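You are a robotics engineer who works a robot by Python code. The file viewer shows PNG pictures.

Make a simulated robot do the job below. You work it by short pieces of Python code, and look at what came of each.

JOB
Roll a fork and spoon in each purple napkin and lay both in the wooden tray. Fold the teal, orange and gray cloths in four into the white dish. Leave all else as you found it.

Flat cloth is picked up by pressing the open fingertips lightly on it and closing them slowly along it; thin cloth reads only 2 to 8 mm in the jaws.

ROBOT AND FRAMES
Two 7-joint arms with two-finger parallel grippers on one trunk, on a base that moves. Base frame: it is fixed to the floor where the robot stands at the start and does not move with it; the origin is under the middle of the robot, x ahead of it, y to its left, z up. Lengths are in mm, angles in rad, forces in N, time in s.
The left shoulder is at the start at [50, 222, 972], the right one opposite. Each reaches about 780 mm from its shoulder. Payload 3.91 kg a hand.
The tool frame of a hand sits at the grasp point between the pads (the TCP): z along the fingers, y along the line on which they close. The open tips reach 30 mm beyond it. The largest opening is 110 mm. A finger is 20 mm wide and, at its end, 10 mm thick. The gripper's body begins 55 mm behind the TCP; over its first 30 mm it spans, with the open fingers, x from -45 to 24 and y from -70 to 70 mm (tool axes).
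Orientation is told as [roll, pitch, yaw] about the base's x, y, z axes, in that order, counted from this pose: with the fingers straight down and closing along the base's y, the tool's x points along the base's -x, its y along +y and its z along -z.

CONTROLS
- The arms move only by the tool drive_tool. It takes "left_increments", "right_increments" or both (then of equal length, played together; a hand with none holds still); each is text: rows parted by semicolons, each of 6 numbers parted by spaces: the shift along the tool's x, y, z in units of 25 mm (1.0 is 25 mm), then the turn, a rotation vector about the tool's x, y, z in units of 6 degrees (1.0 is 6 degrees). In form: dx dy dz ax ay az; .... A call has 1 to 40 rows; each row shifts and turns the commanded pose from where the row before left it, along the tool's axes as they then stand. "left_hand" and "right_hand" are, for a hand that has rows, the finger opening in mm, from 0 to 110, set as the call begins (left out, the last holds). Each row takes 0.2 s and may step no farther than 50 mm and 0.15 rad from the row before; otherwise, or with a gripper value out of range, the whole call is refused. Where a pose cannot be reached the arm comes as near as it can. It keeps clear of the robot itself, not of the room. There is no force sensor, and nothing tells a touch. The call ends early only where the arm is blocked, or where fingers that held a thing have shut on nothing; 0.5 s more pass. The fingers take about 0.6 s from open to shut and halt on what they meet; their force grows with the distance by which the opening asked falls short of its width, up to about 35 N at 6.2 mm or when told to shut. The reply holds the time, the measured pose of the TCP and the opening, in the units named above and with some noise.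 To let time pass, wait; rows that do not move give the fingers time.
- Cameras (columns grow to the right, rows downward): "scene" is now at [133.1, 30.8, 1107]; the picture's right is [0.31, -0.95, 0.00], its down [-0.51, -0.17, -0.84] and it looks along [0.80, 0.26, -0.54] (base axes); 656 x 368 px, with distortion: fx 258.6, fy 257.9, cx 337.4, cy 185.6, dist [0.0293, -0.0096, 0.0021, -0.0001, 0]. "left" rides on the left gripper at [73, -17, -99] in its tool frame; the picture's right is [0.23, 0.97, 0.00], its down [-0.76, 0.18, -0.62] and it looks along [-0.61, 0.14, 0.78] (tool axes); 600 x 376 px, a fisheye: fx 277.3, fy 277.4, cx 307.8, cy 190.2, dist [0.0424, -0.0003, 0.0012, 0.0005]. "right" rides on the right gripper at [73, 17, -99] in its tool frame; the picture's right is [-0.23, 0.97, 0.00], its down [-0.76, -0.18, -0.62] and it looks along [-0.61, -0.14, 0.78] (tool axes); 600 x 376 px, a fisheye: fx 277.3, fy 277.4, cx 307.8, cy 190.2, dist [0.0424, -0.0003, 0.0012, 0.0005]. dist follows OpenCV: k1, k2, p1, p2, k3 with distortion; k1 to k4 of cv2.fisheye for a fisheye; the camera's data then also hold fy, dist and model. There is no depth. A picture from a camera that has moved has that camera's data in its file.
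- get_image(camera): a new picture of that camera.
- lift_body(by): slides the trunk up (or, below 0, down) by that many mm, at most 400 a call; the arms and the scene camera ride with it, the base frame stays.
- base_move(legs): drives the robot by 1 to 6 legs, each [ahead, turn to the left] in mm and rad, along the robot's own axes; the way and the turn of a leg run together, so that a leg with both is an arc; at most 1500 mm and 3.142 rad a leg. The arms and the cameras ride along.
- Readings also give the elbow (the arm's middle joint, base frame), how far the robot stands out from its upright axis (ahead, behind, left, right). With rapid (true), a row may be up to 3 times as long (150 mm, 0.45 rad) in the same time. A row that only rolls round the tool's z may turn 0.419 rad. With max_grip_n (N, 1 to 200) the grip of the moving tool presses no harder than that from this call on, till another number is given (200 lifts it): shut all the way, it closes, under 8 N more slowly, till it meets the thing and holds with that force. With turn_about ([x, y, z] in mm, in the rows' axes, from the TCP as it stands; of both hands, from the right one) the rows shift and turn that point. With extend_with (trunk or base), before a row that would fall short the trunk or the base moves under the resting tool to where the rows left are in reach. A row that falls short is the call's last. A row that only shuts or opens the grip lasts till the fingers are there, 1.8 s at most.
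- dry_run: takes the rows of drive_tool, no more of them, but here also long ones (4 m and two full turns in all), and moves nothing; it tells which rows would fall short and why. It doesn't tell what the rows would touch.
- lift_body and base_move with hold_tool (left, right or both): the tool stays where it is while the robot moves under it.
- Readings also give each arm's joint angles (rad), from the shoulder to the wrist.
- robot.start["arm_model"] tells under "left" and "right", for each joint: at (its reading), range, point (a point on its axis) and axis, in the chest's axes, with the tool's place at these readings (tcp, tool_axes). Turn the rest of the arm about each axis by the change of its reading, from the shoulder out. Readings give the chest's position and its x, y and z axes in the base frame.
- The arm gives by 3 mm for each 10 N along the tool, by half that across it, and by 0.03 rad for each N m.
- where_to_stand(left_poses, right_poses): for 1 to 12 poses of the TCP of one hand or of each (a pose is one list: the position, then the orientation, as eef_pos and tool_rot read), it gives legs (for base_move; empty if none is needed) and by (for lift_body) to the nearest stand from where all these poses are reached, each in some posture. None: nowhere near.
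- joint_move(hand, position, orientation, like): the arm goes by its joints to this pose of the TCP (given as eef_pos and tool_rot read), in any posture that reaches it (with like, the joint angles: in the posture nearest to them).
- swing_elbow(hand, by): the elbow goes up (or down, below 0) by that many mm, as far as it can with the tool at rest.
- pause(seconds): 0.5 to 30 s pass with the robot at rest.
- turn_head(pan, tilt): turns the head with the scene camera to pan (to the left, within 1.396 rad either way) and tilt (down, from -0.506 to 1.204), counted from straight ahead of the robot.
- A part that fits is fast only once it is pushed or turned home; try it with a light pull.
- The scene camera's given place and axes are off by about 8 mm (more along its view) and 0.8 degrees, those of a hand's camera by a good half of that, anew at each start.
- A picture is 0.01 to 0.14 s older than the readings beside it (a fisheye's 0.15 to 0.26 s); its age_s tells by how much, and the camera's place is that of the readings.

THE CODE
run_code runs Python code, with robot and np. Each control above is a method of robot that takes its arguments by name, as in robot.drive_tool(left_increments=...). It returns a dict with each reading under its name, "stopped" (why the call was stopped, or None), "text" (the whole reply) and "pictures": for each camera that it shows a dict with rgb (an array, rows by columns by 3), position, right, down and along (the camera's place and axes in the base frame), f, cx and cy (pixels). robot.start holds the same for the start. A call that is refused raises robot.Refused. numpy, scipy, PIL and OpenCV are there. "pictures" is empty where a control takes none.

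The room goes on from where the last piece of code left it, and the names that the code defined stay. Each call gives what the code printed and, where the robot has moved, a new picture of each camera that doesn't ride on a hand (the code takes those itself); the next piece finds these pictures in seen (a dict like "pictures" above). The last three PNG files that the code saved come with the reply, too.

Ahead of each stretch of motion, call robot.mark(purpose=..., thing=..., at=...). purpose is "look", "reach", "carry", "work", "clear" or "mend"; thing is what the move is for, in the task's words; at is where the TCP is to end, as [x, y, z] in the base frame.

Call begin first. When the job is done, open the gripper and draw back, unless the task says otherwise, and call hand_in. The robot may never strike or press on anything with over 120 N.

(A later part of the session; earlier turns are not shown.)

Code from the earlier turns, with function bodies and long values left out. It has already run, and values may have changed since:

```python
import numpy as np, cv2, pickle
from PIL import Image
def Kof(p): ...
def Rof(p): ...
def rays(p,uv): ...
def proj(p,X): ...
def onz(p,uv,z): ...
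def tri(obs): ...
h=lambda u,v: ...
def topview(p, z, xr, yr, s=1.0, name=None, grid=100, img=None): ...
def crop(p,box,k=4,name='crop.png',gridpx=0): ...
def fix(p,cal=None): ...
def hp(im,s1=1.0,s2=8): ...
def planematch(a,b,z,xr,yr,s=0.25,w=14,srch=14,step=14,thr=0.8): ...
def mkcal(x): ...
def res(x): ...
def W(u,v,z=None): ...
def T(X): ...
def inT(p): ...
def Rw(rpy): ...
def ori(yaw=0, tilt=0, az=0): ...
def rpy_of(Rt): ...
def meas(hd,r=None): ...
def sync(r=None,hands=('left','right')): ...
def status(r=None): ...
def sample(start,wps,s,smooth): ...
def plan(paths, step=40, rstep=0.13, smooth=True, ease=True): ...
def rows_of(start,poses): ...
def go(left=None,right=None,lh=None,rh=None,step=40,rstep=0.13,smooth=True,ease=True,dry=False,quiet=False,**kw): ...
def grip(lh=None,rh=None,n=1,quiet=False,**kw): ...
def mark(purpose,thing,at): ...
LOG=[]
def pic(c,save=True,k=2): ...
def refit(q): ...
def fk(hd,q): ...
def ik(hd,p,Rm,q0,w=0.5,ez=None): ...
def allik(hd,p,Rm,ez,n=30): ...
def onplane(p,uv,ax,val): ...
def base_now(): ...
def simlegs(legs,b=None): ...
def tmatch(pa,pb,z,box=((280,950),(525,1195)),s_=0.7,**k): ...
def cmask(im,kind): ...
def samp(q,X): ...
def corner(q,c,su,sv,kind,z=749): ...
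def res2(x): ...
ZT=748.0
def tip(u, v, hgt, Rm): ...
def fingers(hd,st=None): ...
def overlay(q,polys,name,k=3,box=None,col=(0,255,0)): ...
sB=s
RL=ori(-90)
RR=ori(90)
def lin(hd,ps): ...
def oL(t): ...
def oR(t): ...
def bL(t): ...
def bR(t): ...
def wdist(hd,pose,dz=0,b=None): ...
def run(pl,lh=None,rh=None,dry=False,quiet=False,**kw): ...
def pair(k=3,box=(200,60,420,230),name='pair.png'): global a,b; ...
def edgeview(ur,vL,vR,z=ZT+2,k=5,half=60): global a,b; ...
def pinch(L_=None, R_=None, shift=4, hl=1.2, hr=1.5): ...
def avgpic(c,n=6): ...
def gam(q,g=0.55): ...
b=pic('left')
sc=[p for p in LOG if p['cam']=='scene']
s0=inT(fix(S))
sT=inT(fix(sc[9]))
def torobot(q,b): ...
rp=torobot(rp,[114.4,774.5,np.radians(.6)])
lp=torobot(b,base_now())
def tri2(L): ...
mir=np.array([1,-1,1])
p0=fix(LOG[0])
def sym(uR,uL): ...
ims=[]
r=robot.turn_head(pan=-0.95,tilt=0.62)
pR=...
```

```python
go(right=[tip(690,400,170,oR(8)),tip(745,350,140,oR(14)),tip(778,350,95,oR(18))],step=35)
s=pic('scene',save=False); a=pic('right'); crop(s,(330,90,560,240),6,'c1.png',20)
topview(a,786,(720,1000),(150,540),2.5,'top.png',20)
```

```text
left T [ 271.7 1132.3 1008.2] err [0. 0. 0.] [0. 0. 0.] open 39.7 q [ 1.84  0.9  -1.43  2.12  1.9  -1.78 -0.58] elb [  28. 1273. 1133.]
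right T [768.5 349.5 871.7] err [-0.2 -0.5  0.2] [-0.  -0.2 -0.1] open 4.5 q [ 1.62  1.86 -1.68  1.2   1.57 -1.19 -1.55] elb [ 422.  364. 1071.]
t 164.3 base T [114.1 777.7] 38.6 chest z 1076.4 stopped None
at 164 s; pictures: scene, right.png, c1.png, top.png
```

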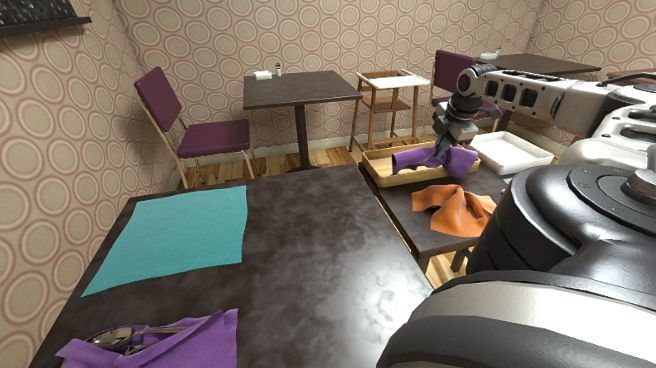

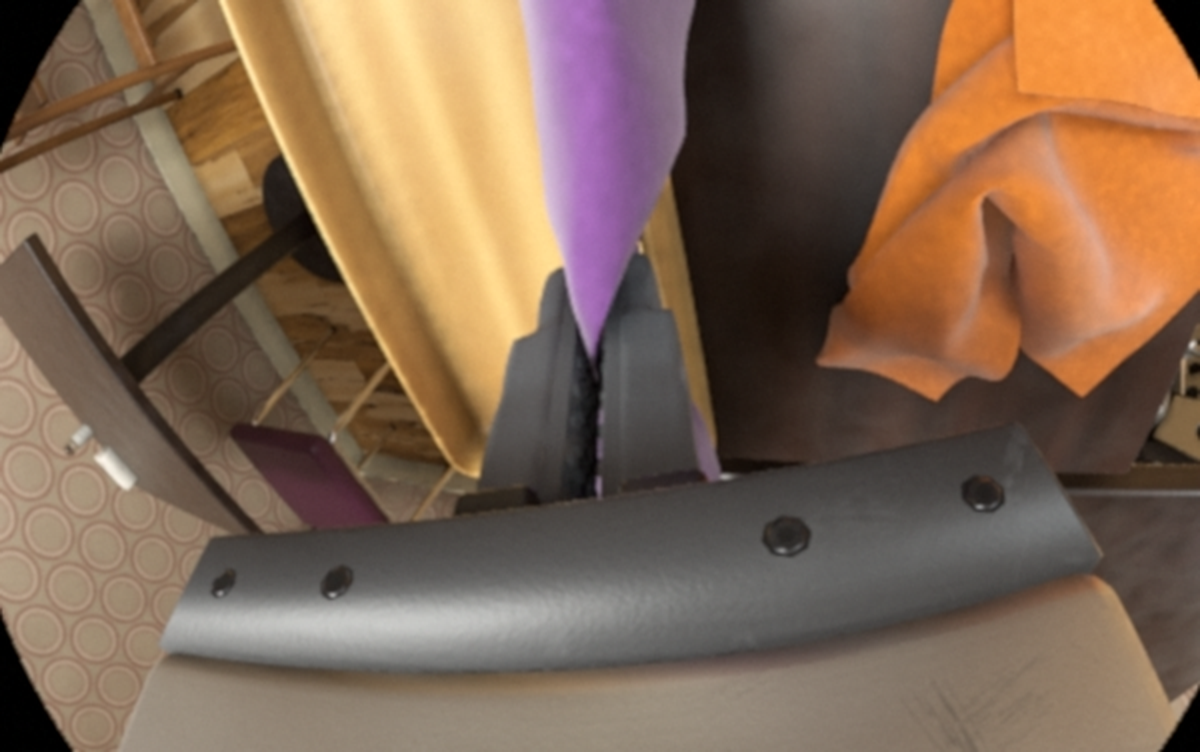

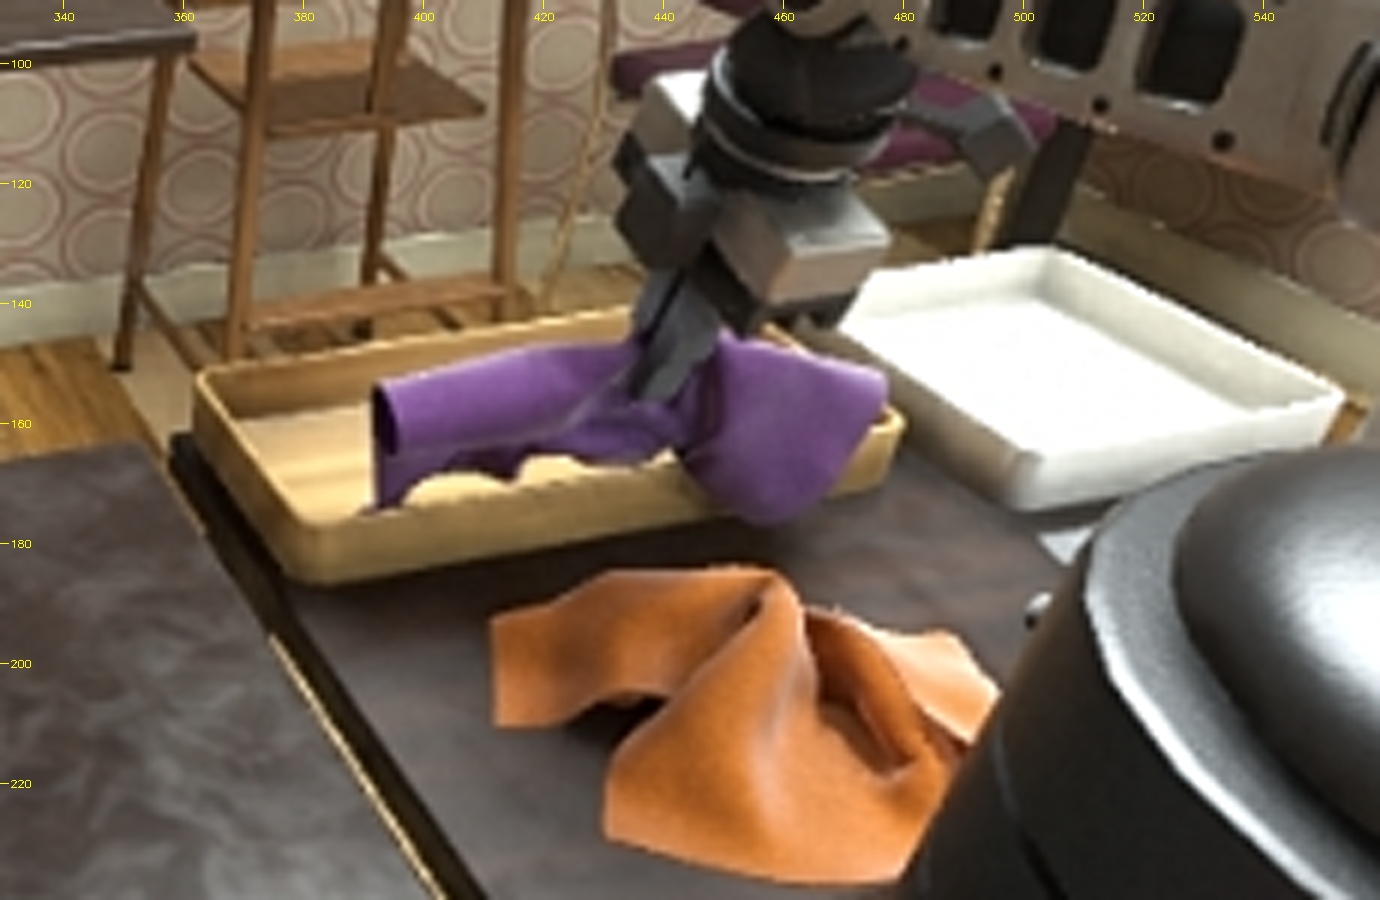

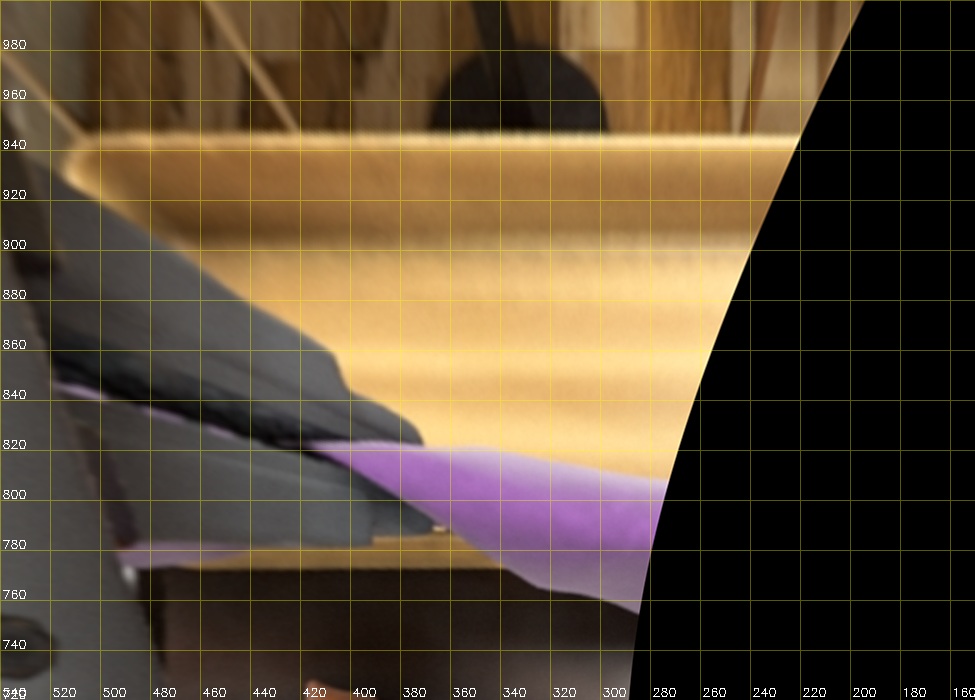

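```python
for u in(755,770,785): print(u,onplane(s,[(457,176.5),(478,152),(392,153),(395,165),(392,174),(432,166)],0,u).round().tolist())
print('rim',onz(s,[(382,177),(420,171),(445,166.5),(479,160),(363,152)],786).round().tolist())
s2=avgpic('scene'); crop(gam(s2,.75),(380,130,500,190),11,'c1.png',10)
```

```text
755 [[755.0, 276.0, 767.0], [755.0, 232.0, 842.0], [755.0, 497.0, 880.0], [755.0, 484.0, 843.0], [755.0, 489.0, 815.0], [755.0, 371.0, 820.0]]
770 [[770.0, 262.0, 755.0], [770.0, 216.0, 832.0], [770.0, 489.0, 871.0], [770.0, 475.0, 832.0], [770.0, 481.0, 804.0], [770.0, 359.0, 809.0]]
785 [[785.0, 247.0, 742.0], [785.0, 200.0, 821.0], [785.0, 481.0, 862.0], [785.0, 467.0, 822.0], [785.0, 472.0, 793.0], [785.0, 347.0, 798.0]]
rim [[788.0, 500.0, 786.0], [787.0, 382.0, 786.0], [788.0, 299.0, 786.0], [793.0, 178.0, 786.0], [942.0, 502.0, 786.0]]
at 168 s; pictures: c1.png
```

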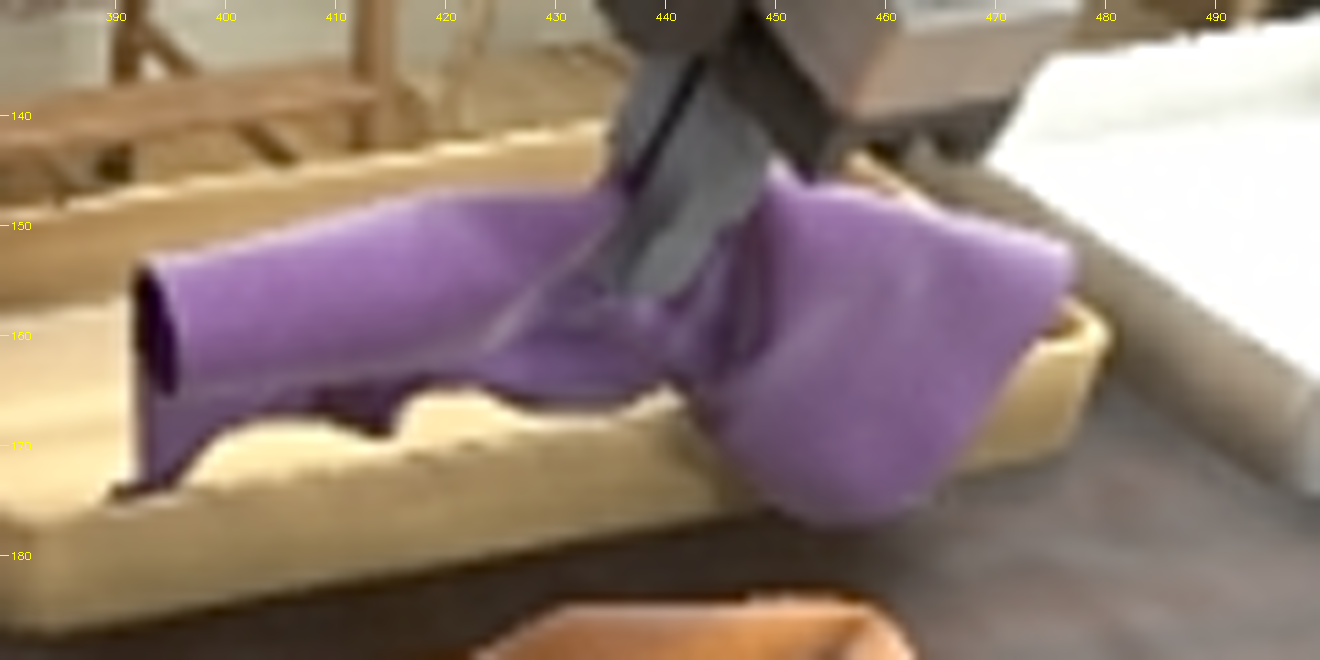

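```python
mark('mend','first roll back to the table',tip(560,700,30,RR)[0])
go(right=[tip(760,355,140,oR(16)),tip(720,480,150,oR(10)),tip(620,660,140,oR(4)),tip(570,700,120,RR)],step=28)
s=pic('scene',save=False); a=pic('right'); crop(s,(230,120,480,330),5,'c1.png',20)
```

```text
left T [ 271.7 1132.2 1008.2] err [ 0.  -0.1  0. ] [0. 0. 0.] open 39.7 q [ 1.84  0.9  -1.43  2.12  1.91 -1.78 -0.58] elb [  28. 1273. 1133.]
right T [570.  699.8 897.5] err [ 0.  -0.2 -0.5] [ 0.2 -0.  -0.2] open 4.3 q [ 1.48  1.53 -1.43  2.26  1.6  -1.61 -0.18] elb [ 500.  419. 1076.]
t 171.5 base T [114.2 777.7] 38.6 chest z 1076.1 stopped None
at 172 s; pictures: scene, right.png, c1.png
```

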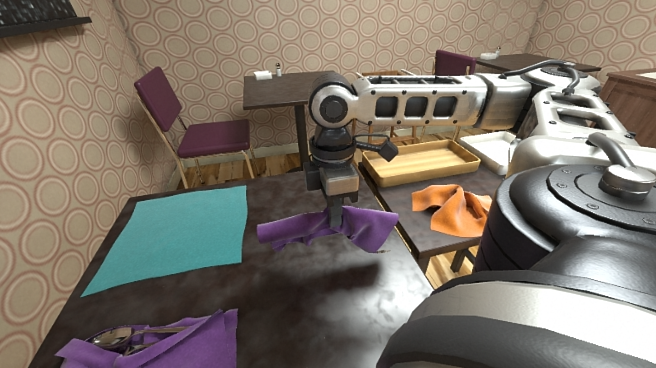

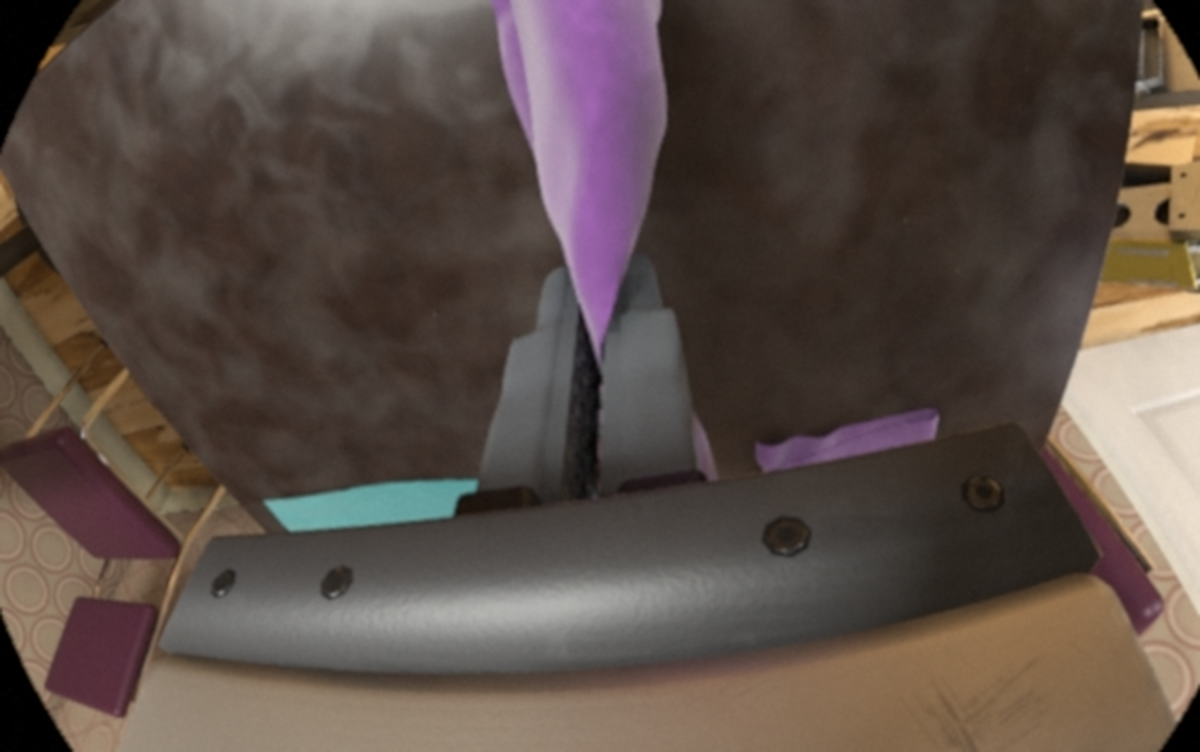

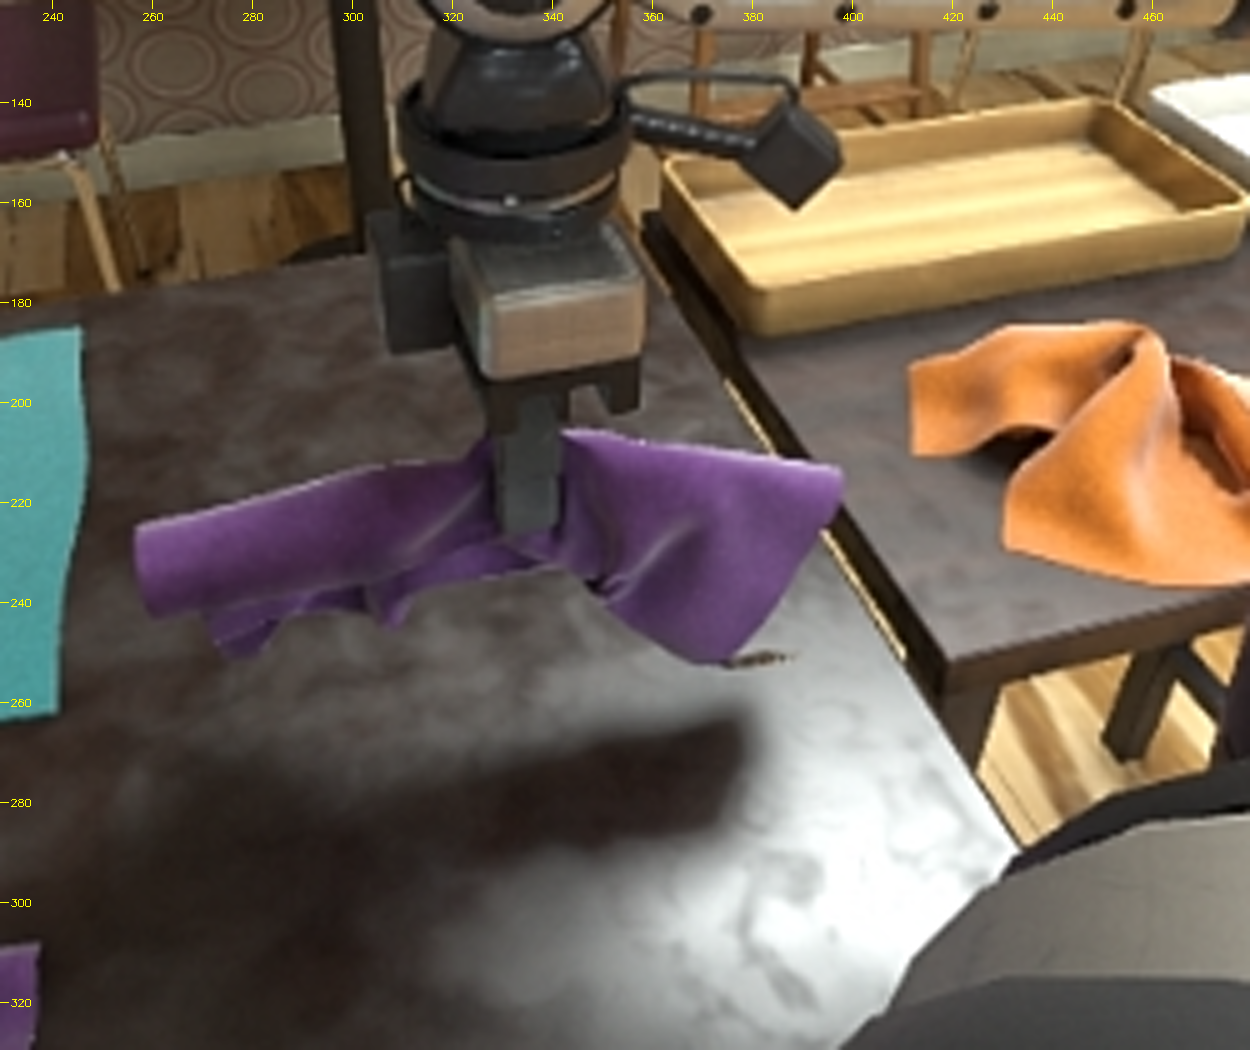

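```python
go(right=[tip(562,702,60,RR),tip(560,702,12,RR)],step=[28,16])
grip(rh=50,quiet=True)
mark('clear','first roll',tip(560,600,130,RR)[0])
go(right=[tip(560,702,70,RR),tip(560,650,130,RR)],step=35)
a=pic('right'); s=pic('scene',save=False); crop(s,(230,170,480,330),5,'c1.png',20)
```

```text
left T [ 271.6 1132.3 1008.2] err [-0.1 -0.   0. ] [0. 0. 0.] open 39.7 q [ 1.84  0.9  -1.43  2.12  1.9  -1.77 -0.58] elb [  28. 1273. 1133.]
right T [559.9 701.9 790.5] err [-0.1 -0.1  0.5] [-0.1  0.1 -0.2] open 4.3 q [ 1.34  1.48 -1.71  2.23  1.32 -1.3  -0.11] elb [ 510.  431. 1064.]
t 176.4 base T [114.2 777.7] 38.6 chest z 1077.5 stopped None
left T [ 271.6 1132.2 1008.3] err [-0.1 -0.1  0.1] [0. 0. 0.] open 39.7 q [ 1.84  0.9  -1.43  2.12  1.9  -1.77 -0.58] elb [  28. 1273. 1133.]
right T [560.  649.4 908. ] err [ 0.  -0.6  0. ] [ 0.1  0.1 -0.1] open 49.9 q [ 1.53  1.74 -1.45  2.32  1.63 -1.62 -0.31] elb [ 453.  382. 1081.]
t 178.3 base T [114.2 777.7] 38.6 chest z 1077.5 stopped None
at 178 s; pictures: scene, right.png, c1.png
```

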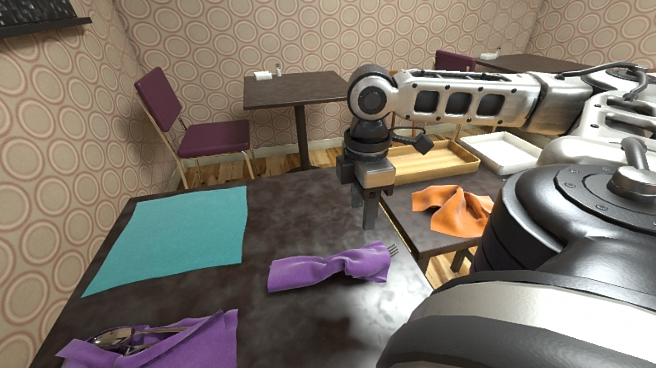

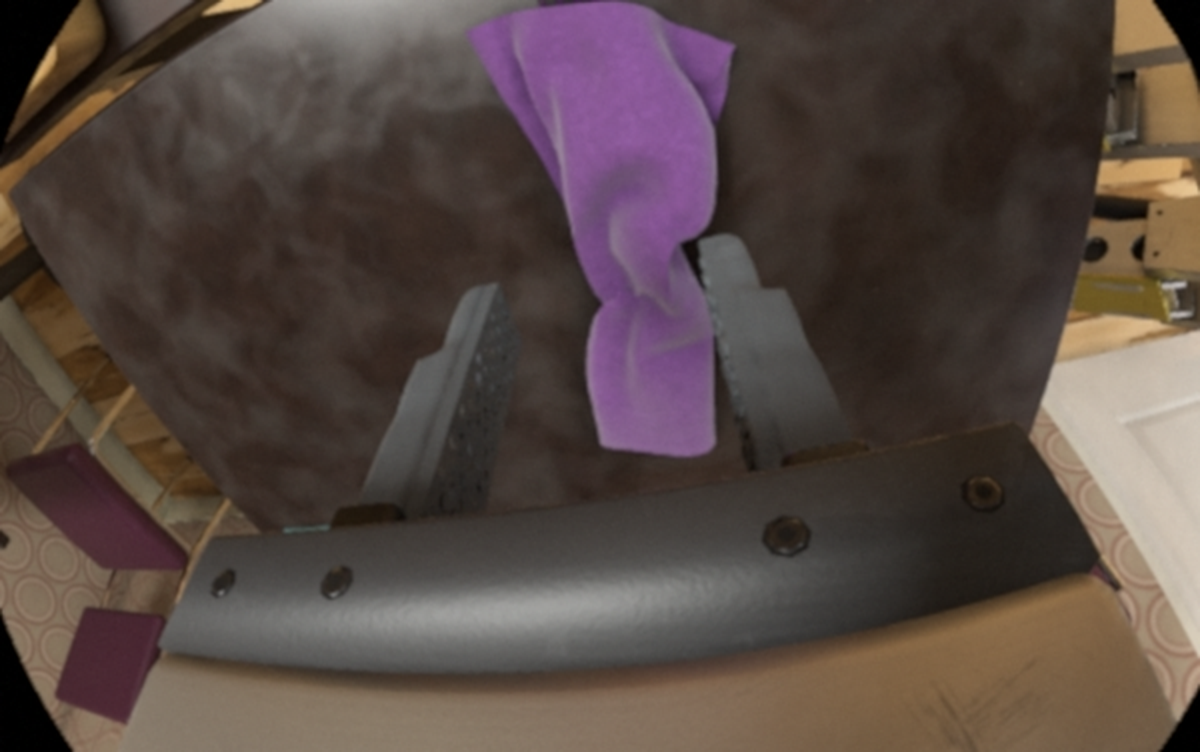

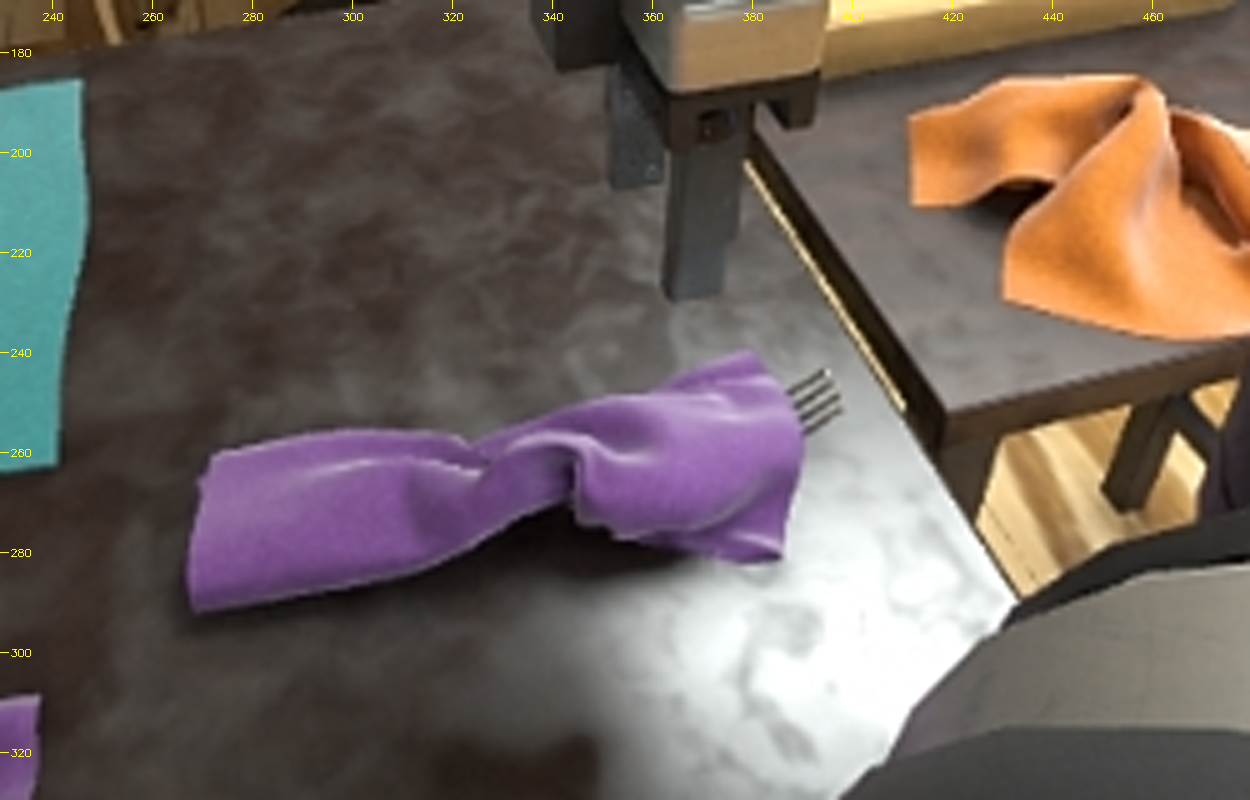

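```python
mark('mend','fork sticking out of the first roll',tip(560,530,60,RR)[0])
r=robot.base_move(legs=[[0,float(np.radians(15)-base_now()[2])]]); sync(r)
r=robot.turn_head(pan=-0.15,tilt=0.85); sync(r); status()
go(right=[tip(545,505,75,RR)],left=[tip(400,1100,150,RL)],rh=60,step=40)
a=avgpic('right',3); s=pic('scene'); crop(gam(a,.75),(150,60,450,280),4,'c1.png',20)
topview(s,ZT+10,(340,660),(520,1200),2,'top.png',20)
```

```text
left T [ 401.8 1038.9 1008.2] err [0. 0. 0.] [0. 0. 0.] open 39.7 q [ 1.84  0.9  -1.43  2.12  1.9  -1.77 -0.58] elb [ 235. 1266. 1133.]
right T [472.  481.3 907.9] err [0. 0. 0.] [0. 0. 0.] open 49.9 q [ 1.53  1.74 -1.45  2.32  1.63 -1.63 -0.31] elb [ 267.  279. 1081.]
t 181.8 base T [112.2 775.6] 14.7 chest z 1077.5 stopped None
left T [ 399.6 1100.2  927.6] err [-0.4  0.2 -0.4] [ 0.2  0.1 -0. ] open 39.7 q [ 1.65  1.11 -1.52  2.15  1.67 -1.66 -0.78] elb [ 185. 1290. 1091.]
right T [544.8 504.4 852.6] err [-0.2 -0.6 -0.4] [ 0.   0.1 -0.1] open 60.0 q [ 1.41  1.47 -1.52  2.06  1.5  -1.48 -0.72] elb [ 341.  302. 1070.]
t 183.2 base T [112.2 775.6] 14.7 chest z 1077.5 stopped None
at 183 s; pictures: scene, scene.png, c1.png, top.png
```

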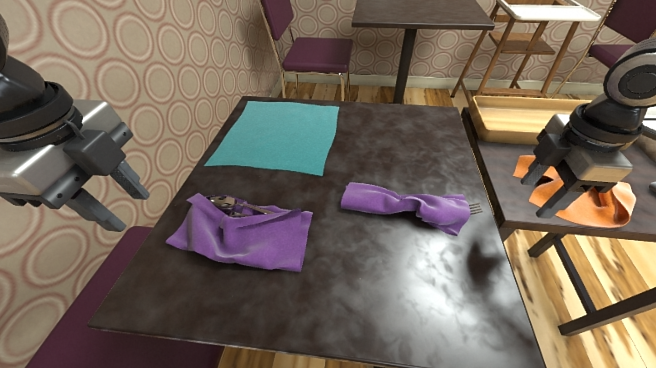

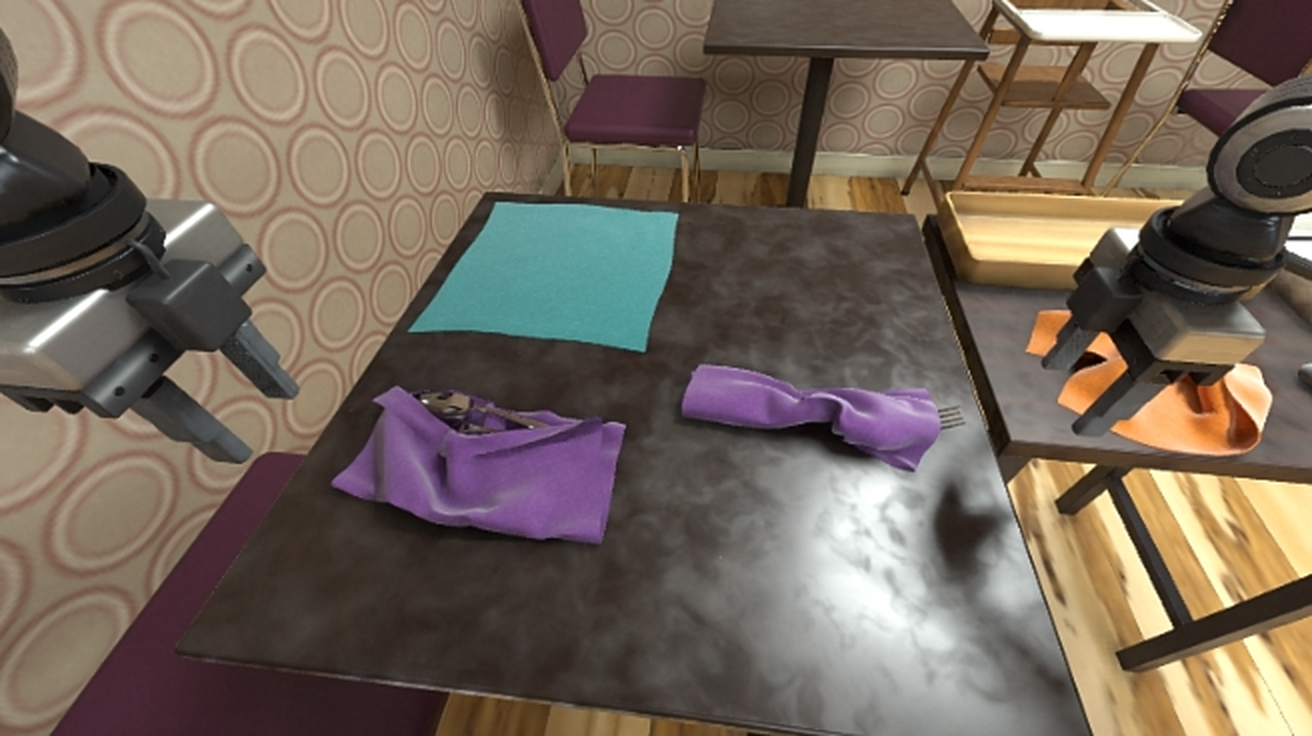

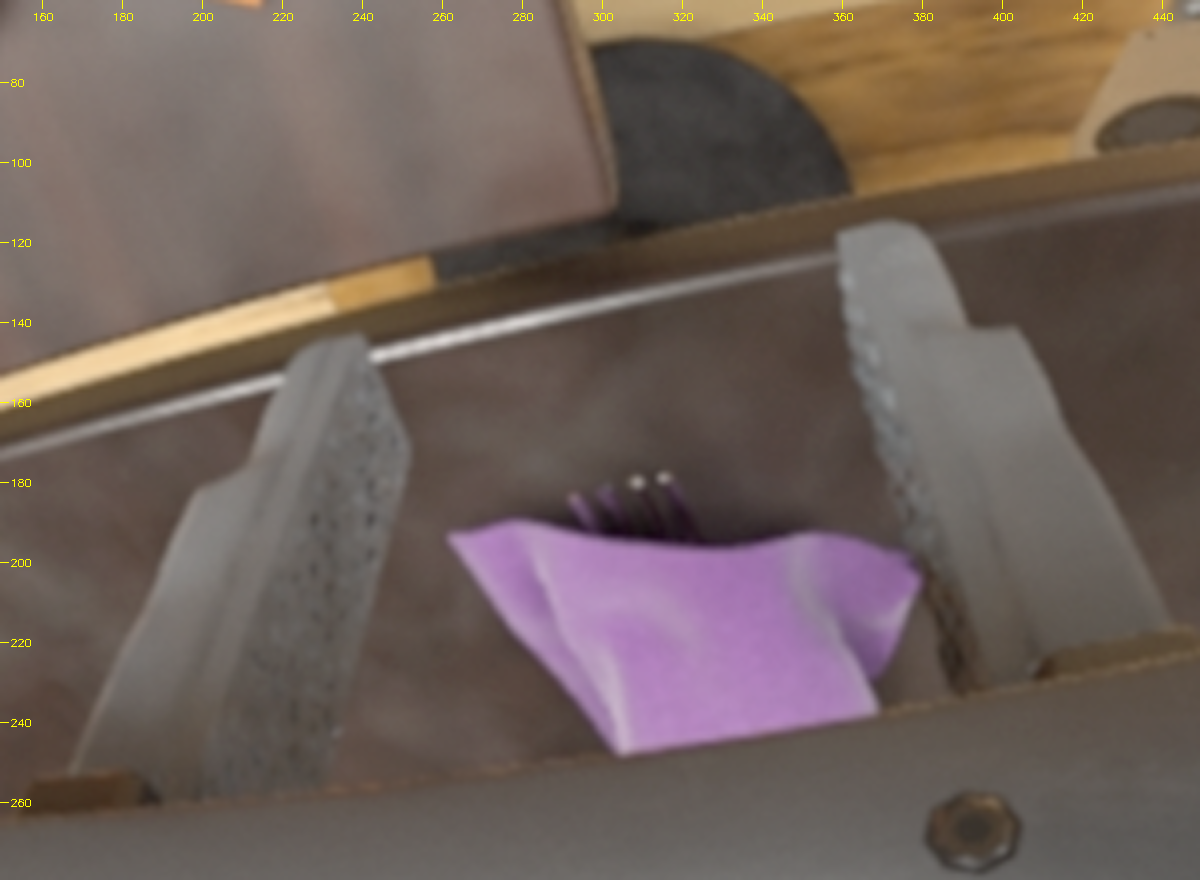

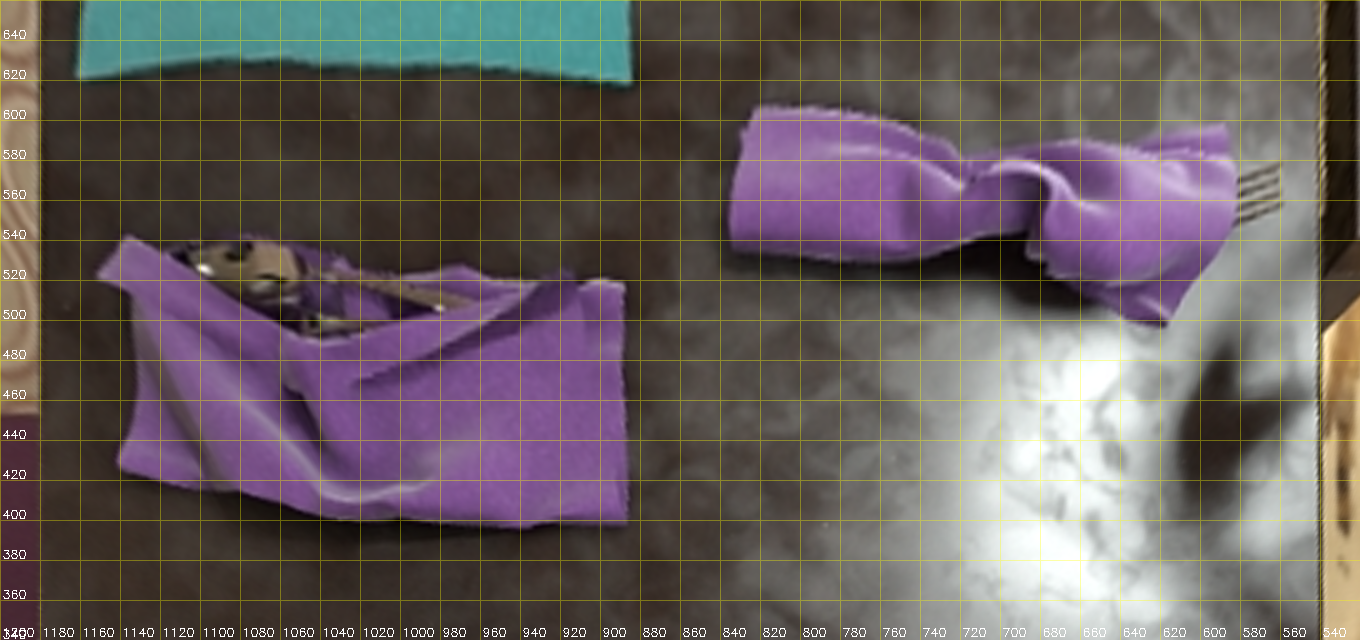

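```python
mark('mend','outer corner of the first roll',tip(592,602,2,ori(0))[0])
go(right=[tip(575,560,75,ori(70)),tip(600,600,50,ori(45))],rh=26,step=35)
a=avgpic('right',3); crop(gam(a,.75),(130,0,480,260),3,'c1.png',20)
topview(gam(a,.75),ZT+3,(480,660),(540,740),5,'top.png',10)
```

```text
left T [ 399.5 1099.9  928.3] err [-0.5 -0.1  0.3] [ 0.2  0.1 -0. ] open 39.7 q [ 1.66  1.1  -1.52  2.15  1.67 -1.66 -0.78] elb [ 185. 1290. 1091.]
right T [600.  600.2 828.3] err [-0.   0.2  0.3] [-0.2  0.   0. ] open 25.9 q [ 1.41  1.09 -1.56  1.84  1.46 -1.46  0.23] elb [ 433.  368. 1052.]
t 185.2 base T [112.2 775.6] 14.7 chest z 1077.2 stopped None
at 185 s; pictures: scene, c1.png, top.png
```

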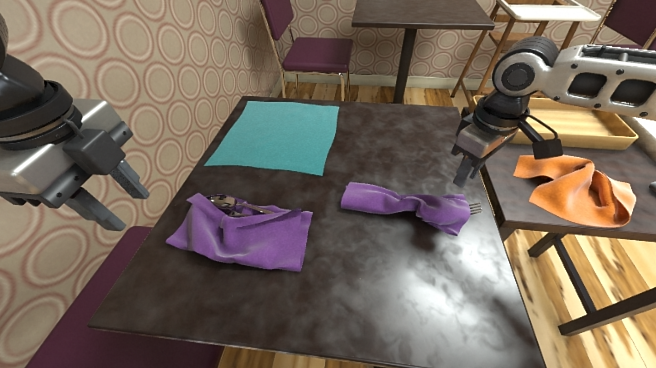

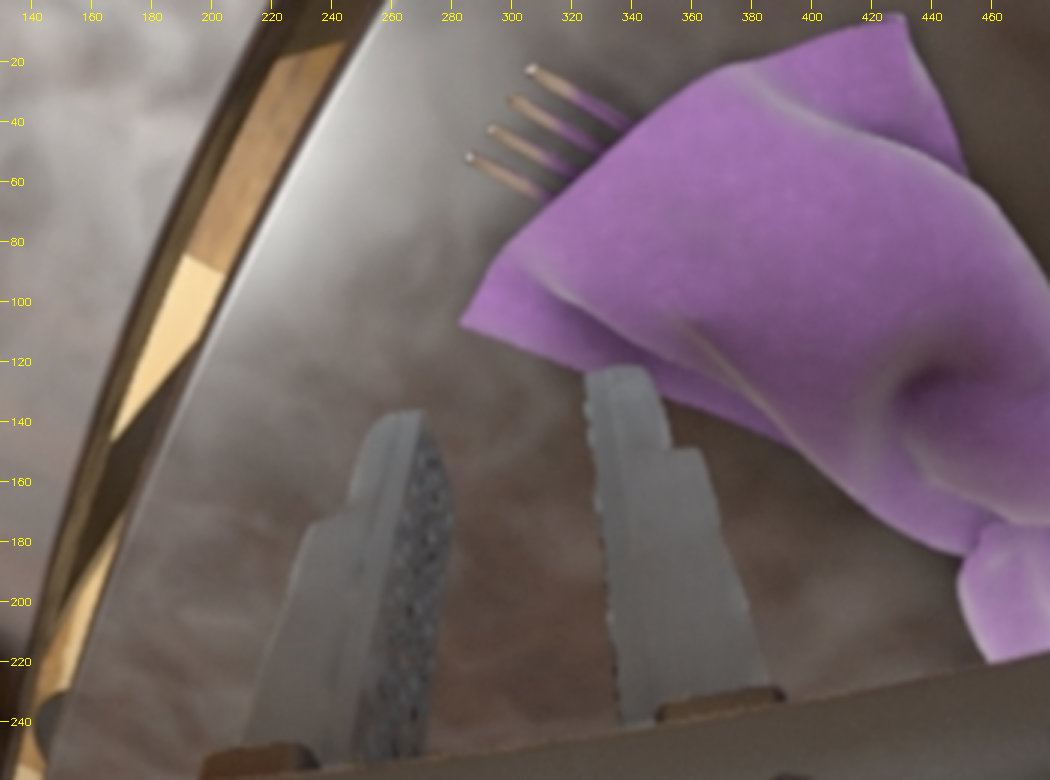

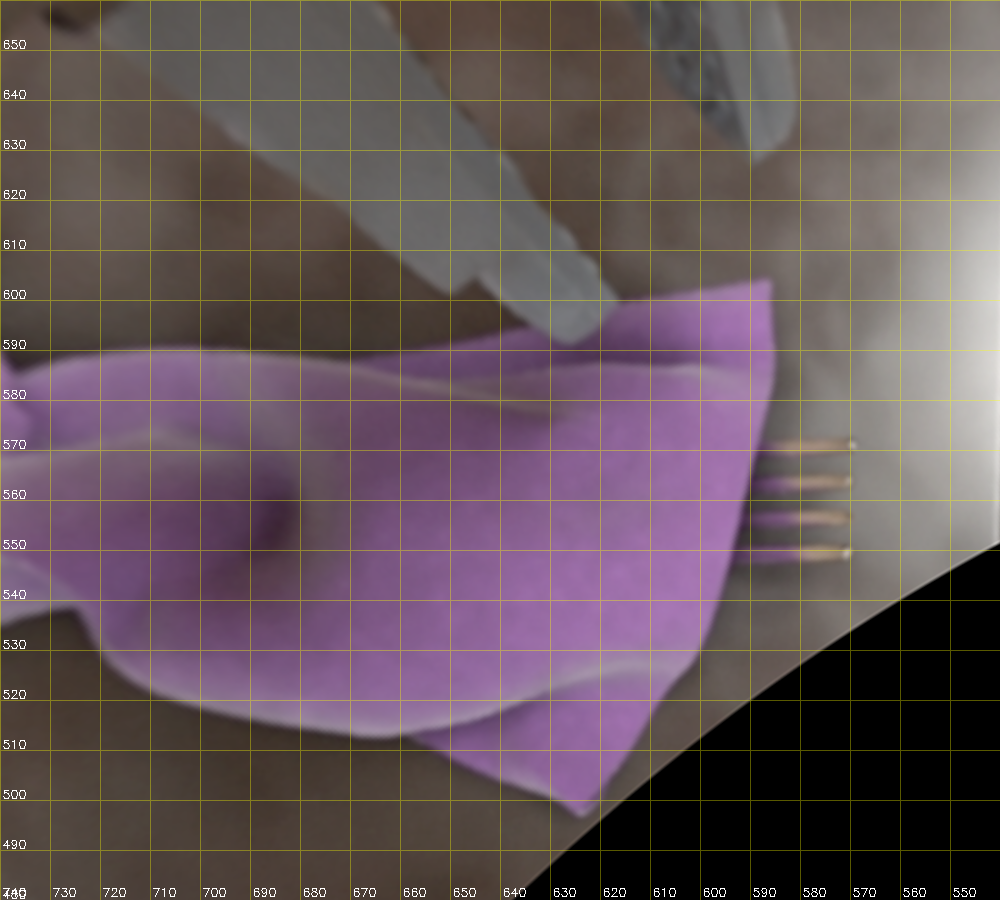

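```python
R0=ori(0)
go(right=[tip(595,604,22,R0)],step=25,quiet=True)
pinch(R_=(595,604,R0,(0,1)),shift=0,hr=1.5)
a=pic('right')
```

```text
right err [ 0.2 -0.   1.7]
left T [ 399.4 1099.8  928.3] err [-0.6 -0.2  0.3] [ 0.2  0.1 -0. ] open 39.7 q [ 1.66  1.1  -1.52  2.15  1.67 -1.66 -0.78] elb [ 185. 1290. 1091.]
right T [595.6 604.  781.2] err [ 0.6 -0.   1.7] [ 0.1  0.2 -0.2] open 2.1 q [ 1.3   1.06 -1.58  1.81  1.39 -1.36  1.03] elb [ 435.  372. 1034.]
t 190.6 base T [112.2 775.6] 14.7 chest z 1077.0 stopped None
at 191 s; pictures: scene, right.png
```

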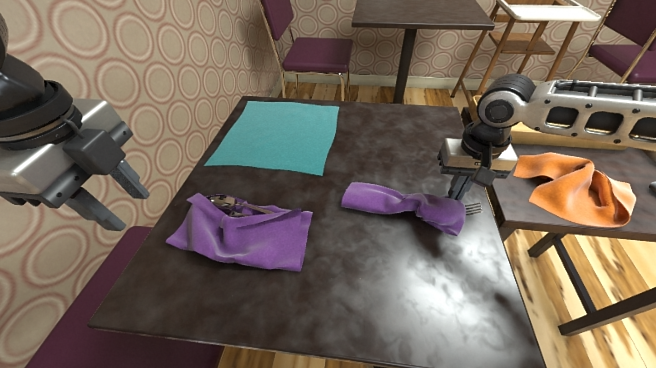

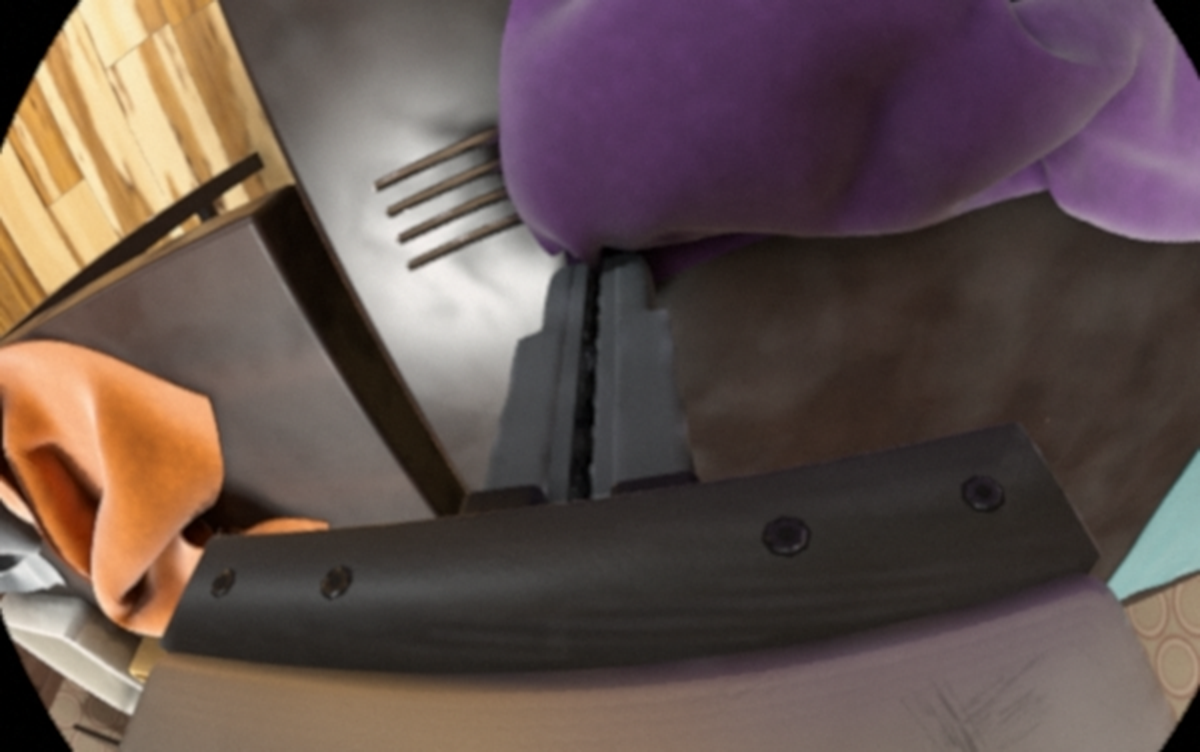

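```python
mark('mend','unroll the first napkin',tip(450,630,110,R0)[0])
go(right=[tip(598,612,45,R0),tip(545,630,105,ori(20)),tip(455,630,110,ori(40))],step=22,max_grip_n=15)
s=pic('scene',save=False); crop(s,(300,130,560,330),5,'c1.png',20); a=pic('right')
```

```text
left T [ 399.7 1099.8  928.2] err [-0.3 -0.2  0.2] [ 0.2  0.1 -0. ] open 39.7 q [ 1.66  1.1  -1.52  2.15  1.67 -1.66 -0.78] elb [ 185. 1290. 1091.]
right T [455.  629.7 887.5] err [ 0.  -0.3 -0.5] [-0.   0.2 -0.1] open 1.9 q [ 1.47  1.2  -1.47  2.42  1.56 -1.61  0.78] elb [ 410.  344. 1067.]
t 193.4 base T [112.2 775.6] 14.7 chest z 1077.7 stopped None
at 193 s; pictures: scene, c1.png, right.png
```

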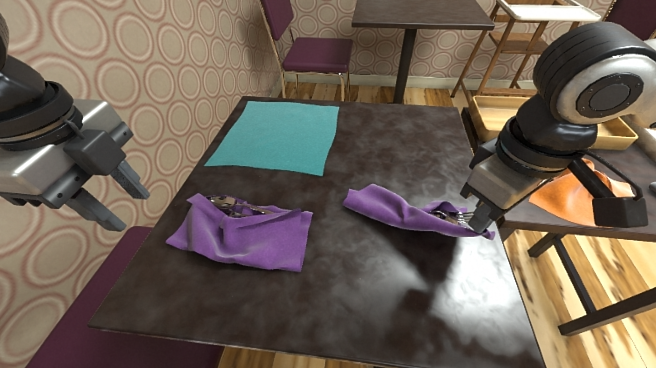

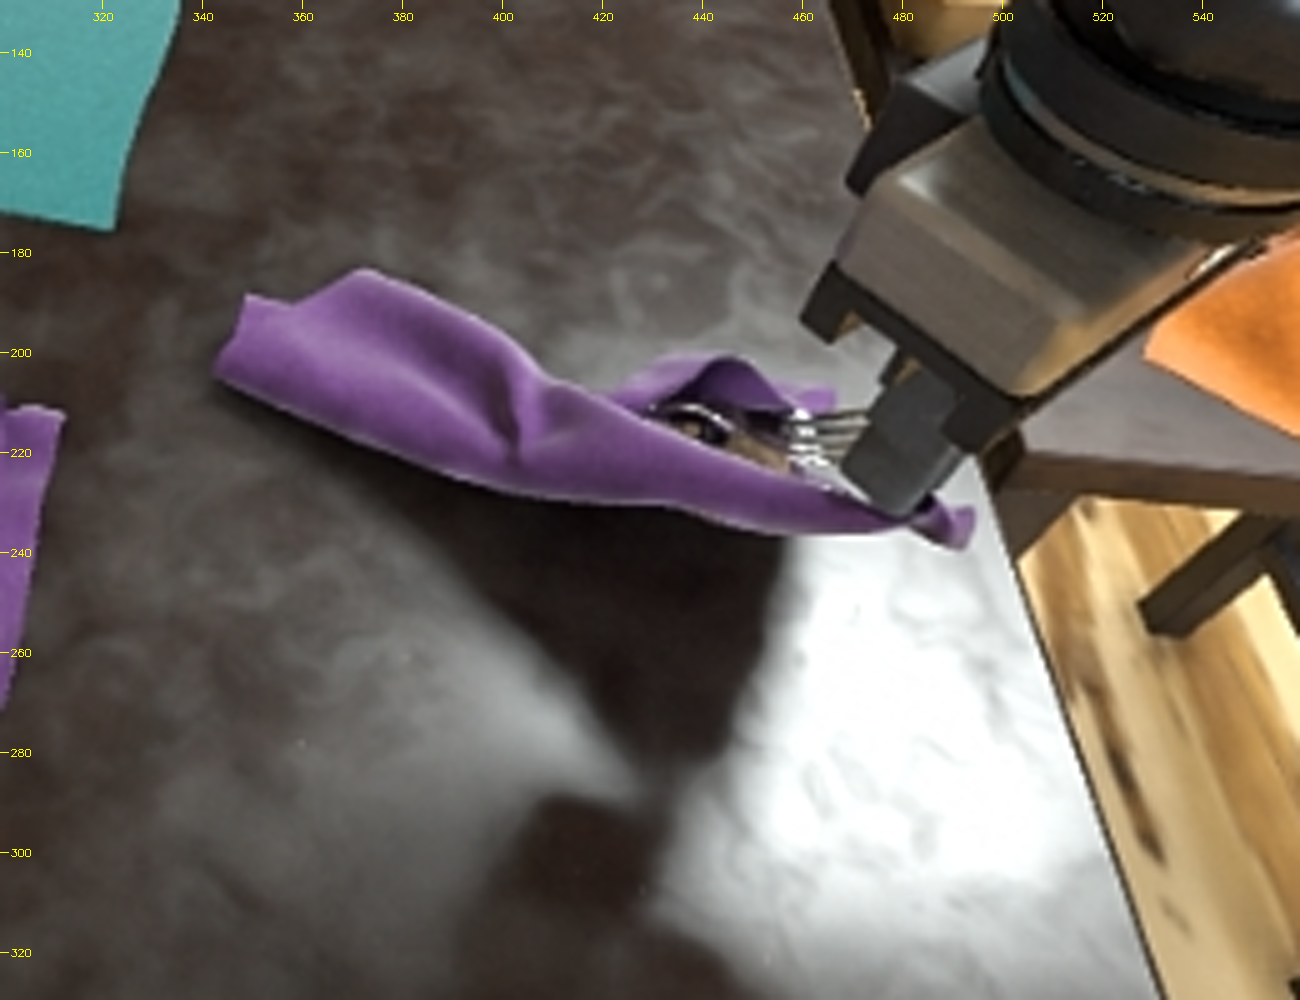

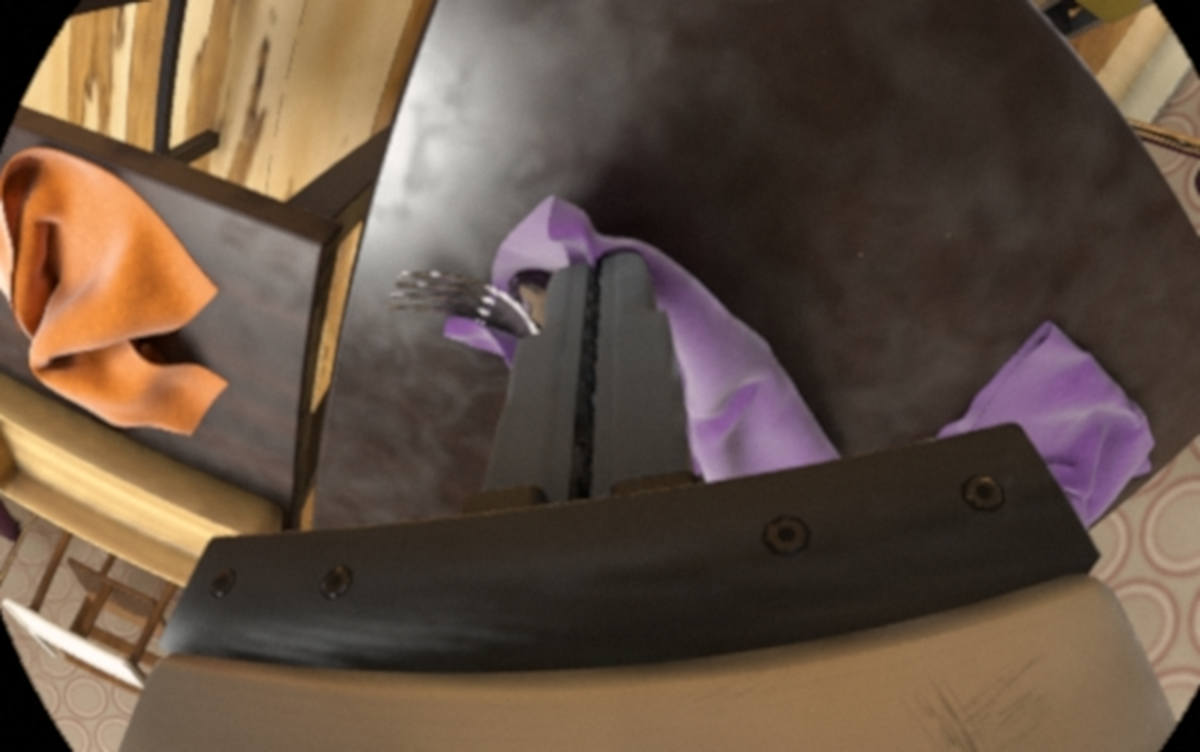

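```python
pR=[tip(445,660,170,ori(55)),tip(460,700,250,ori(70,10,70))]
go(right=pR,dry=True); go(right=pR,step=20)
s=pic('scene'); a=pic('right'); b=pic('left')
```

```text
rows 6 every row is in reach
left T [ 399.7 1099.7  928.2] err [-0.3 -0.3  0.2] [ 0.2  0.1 -0. ] open 39.7 q [ 1.65  1.1  -1.52  2.15  1.67 -1.66 -0.78] elb [ 185. 1290. 1092.]
right T [ 458.4  694.7 1027.7] err [ 0.2 -0.4  0.2] [ 0.1  0.1 -0.3] open 1.9 q [ 1.74  0.97 -1.19  2.28  1.93 -1.73  0.42] elb [ 453.  392. 1116.]
t 195.5 base T [112.2 775.6] 14.7 chest z 1078.0 stopped None
at 196 s; pictures: scene, scene.png, right.png, left.png
```

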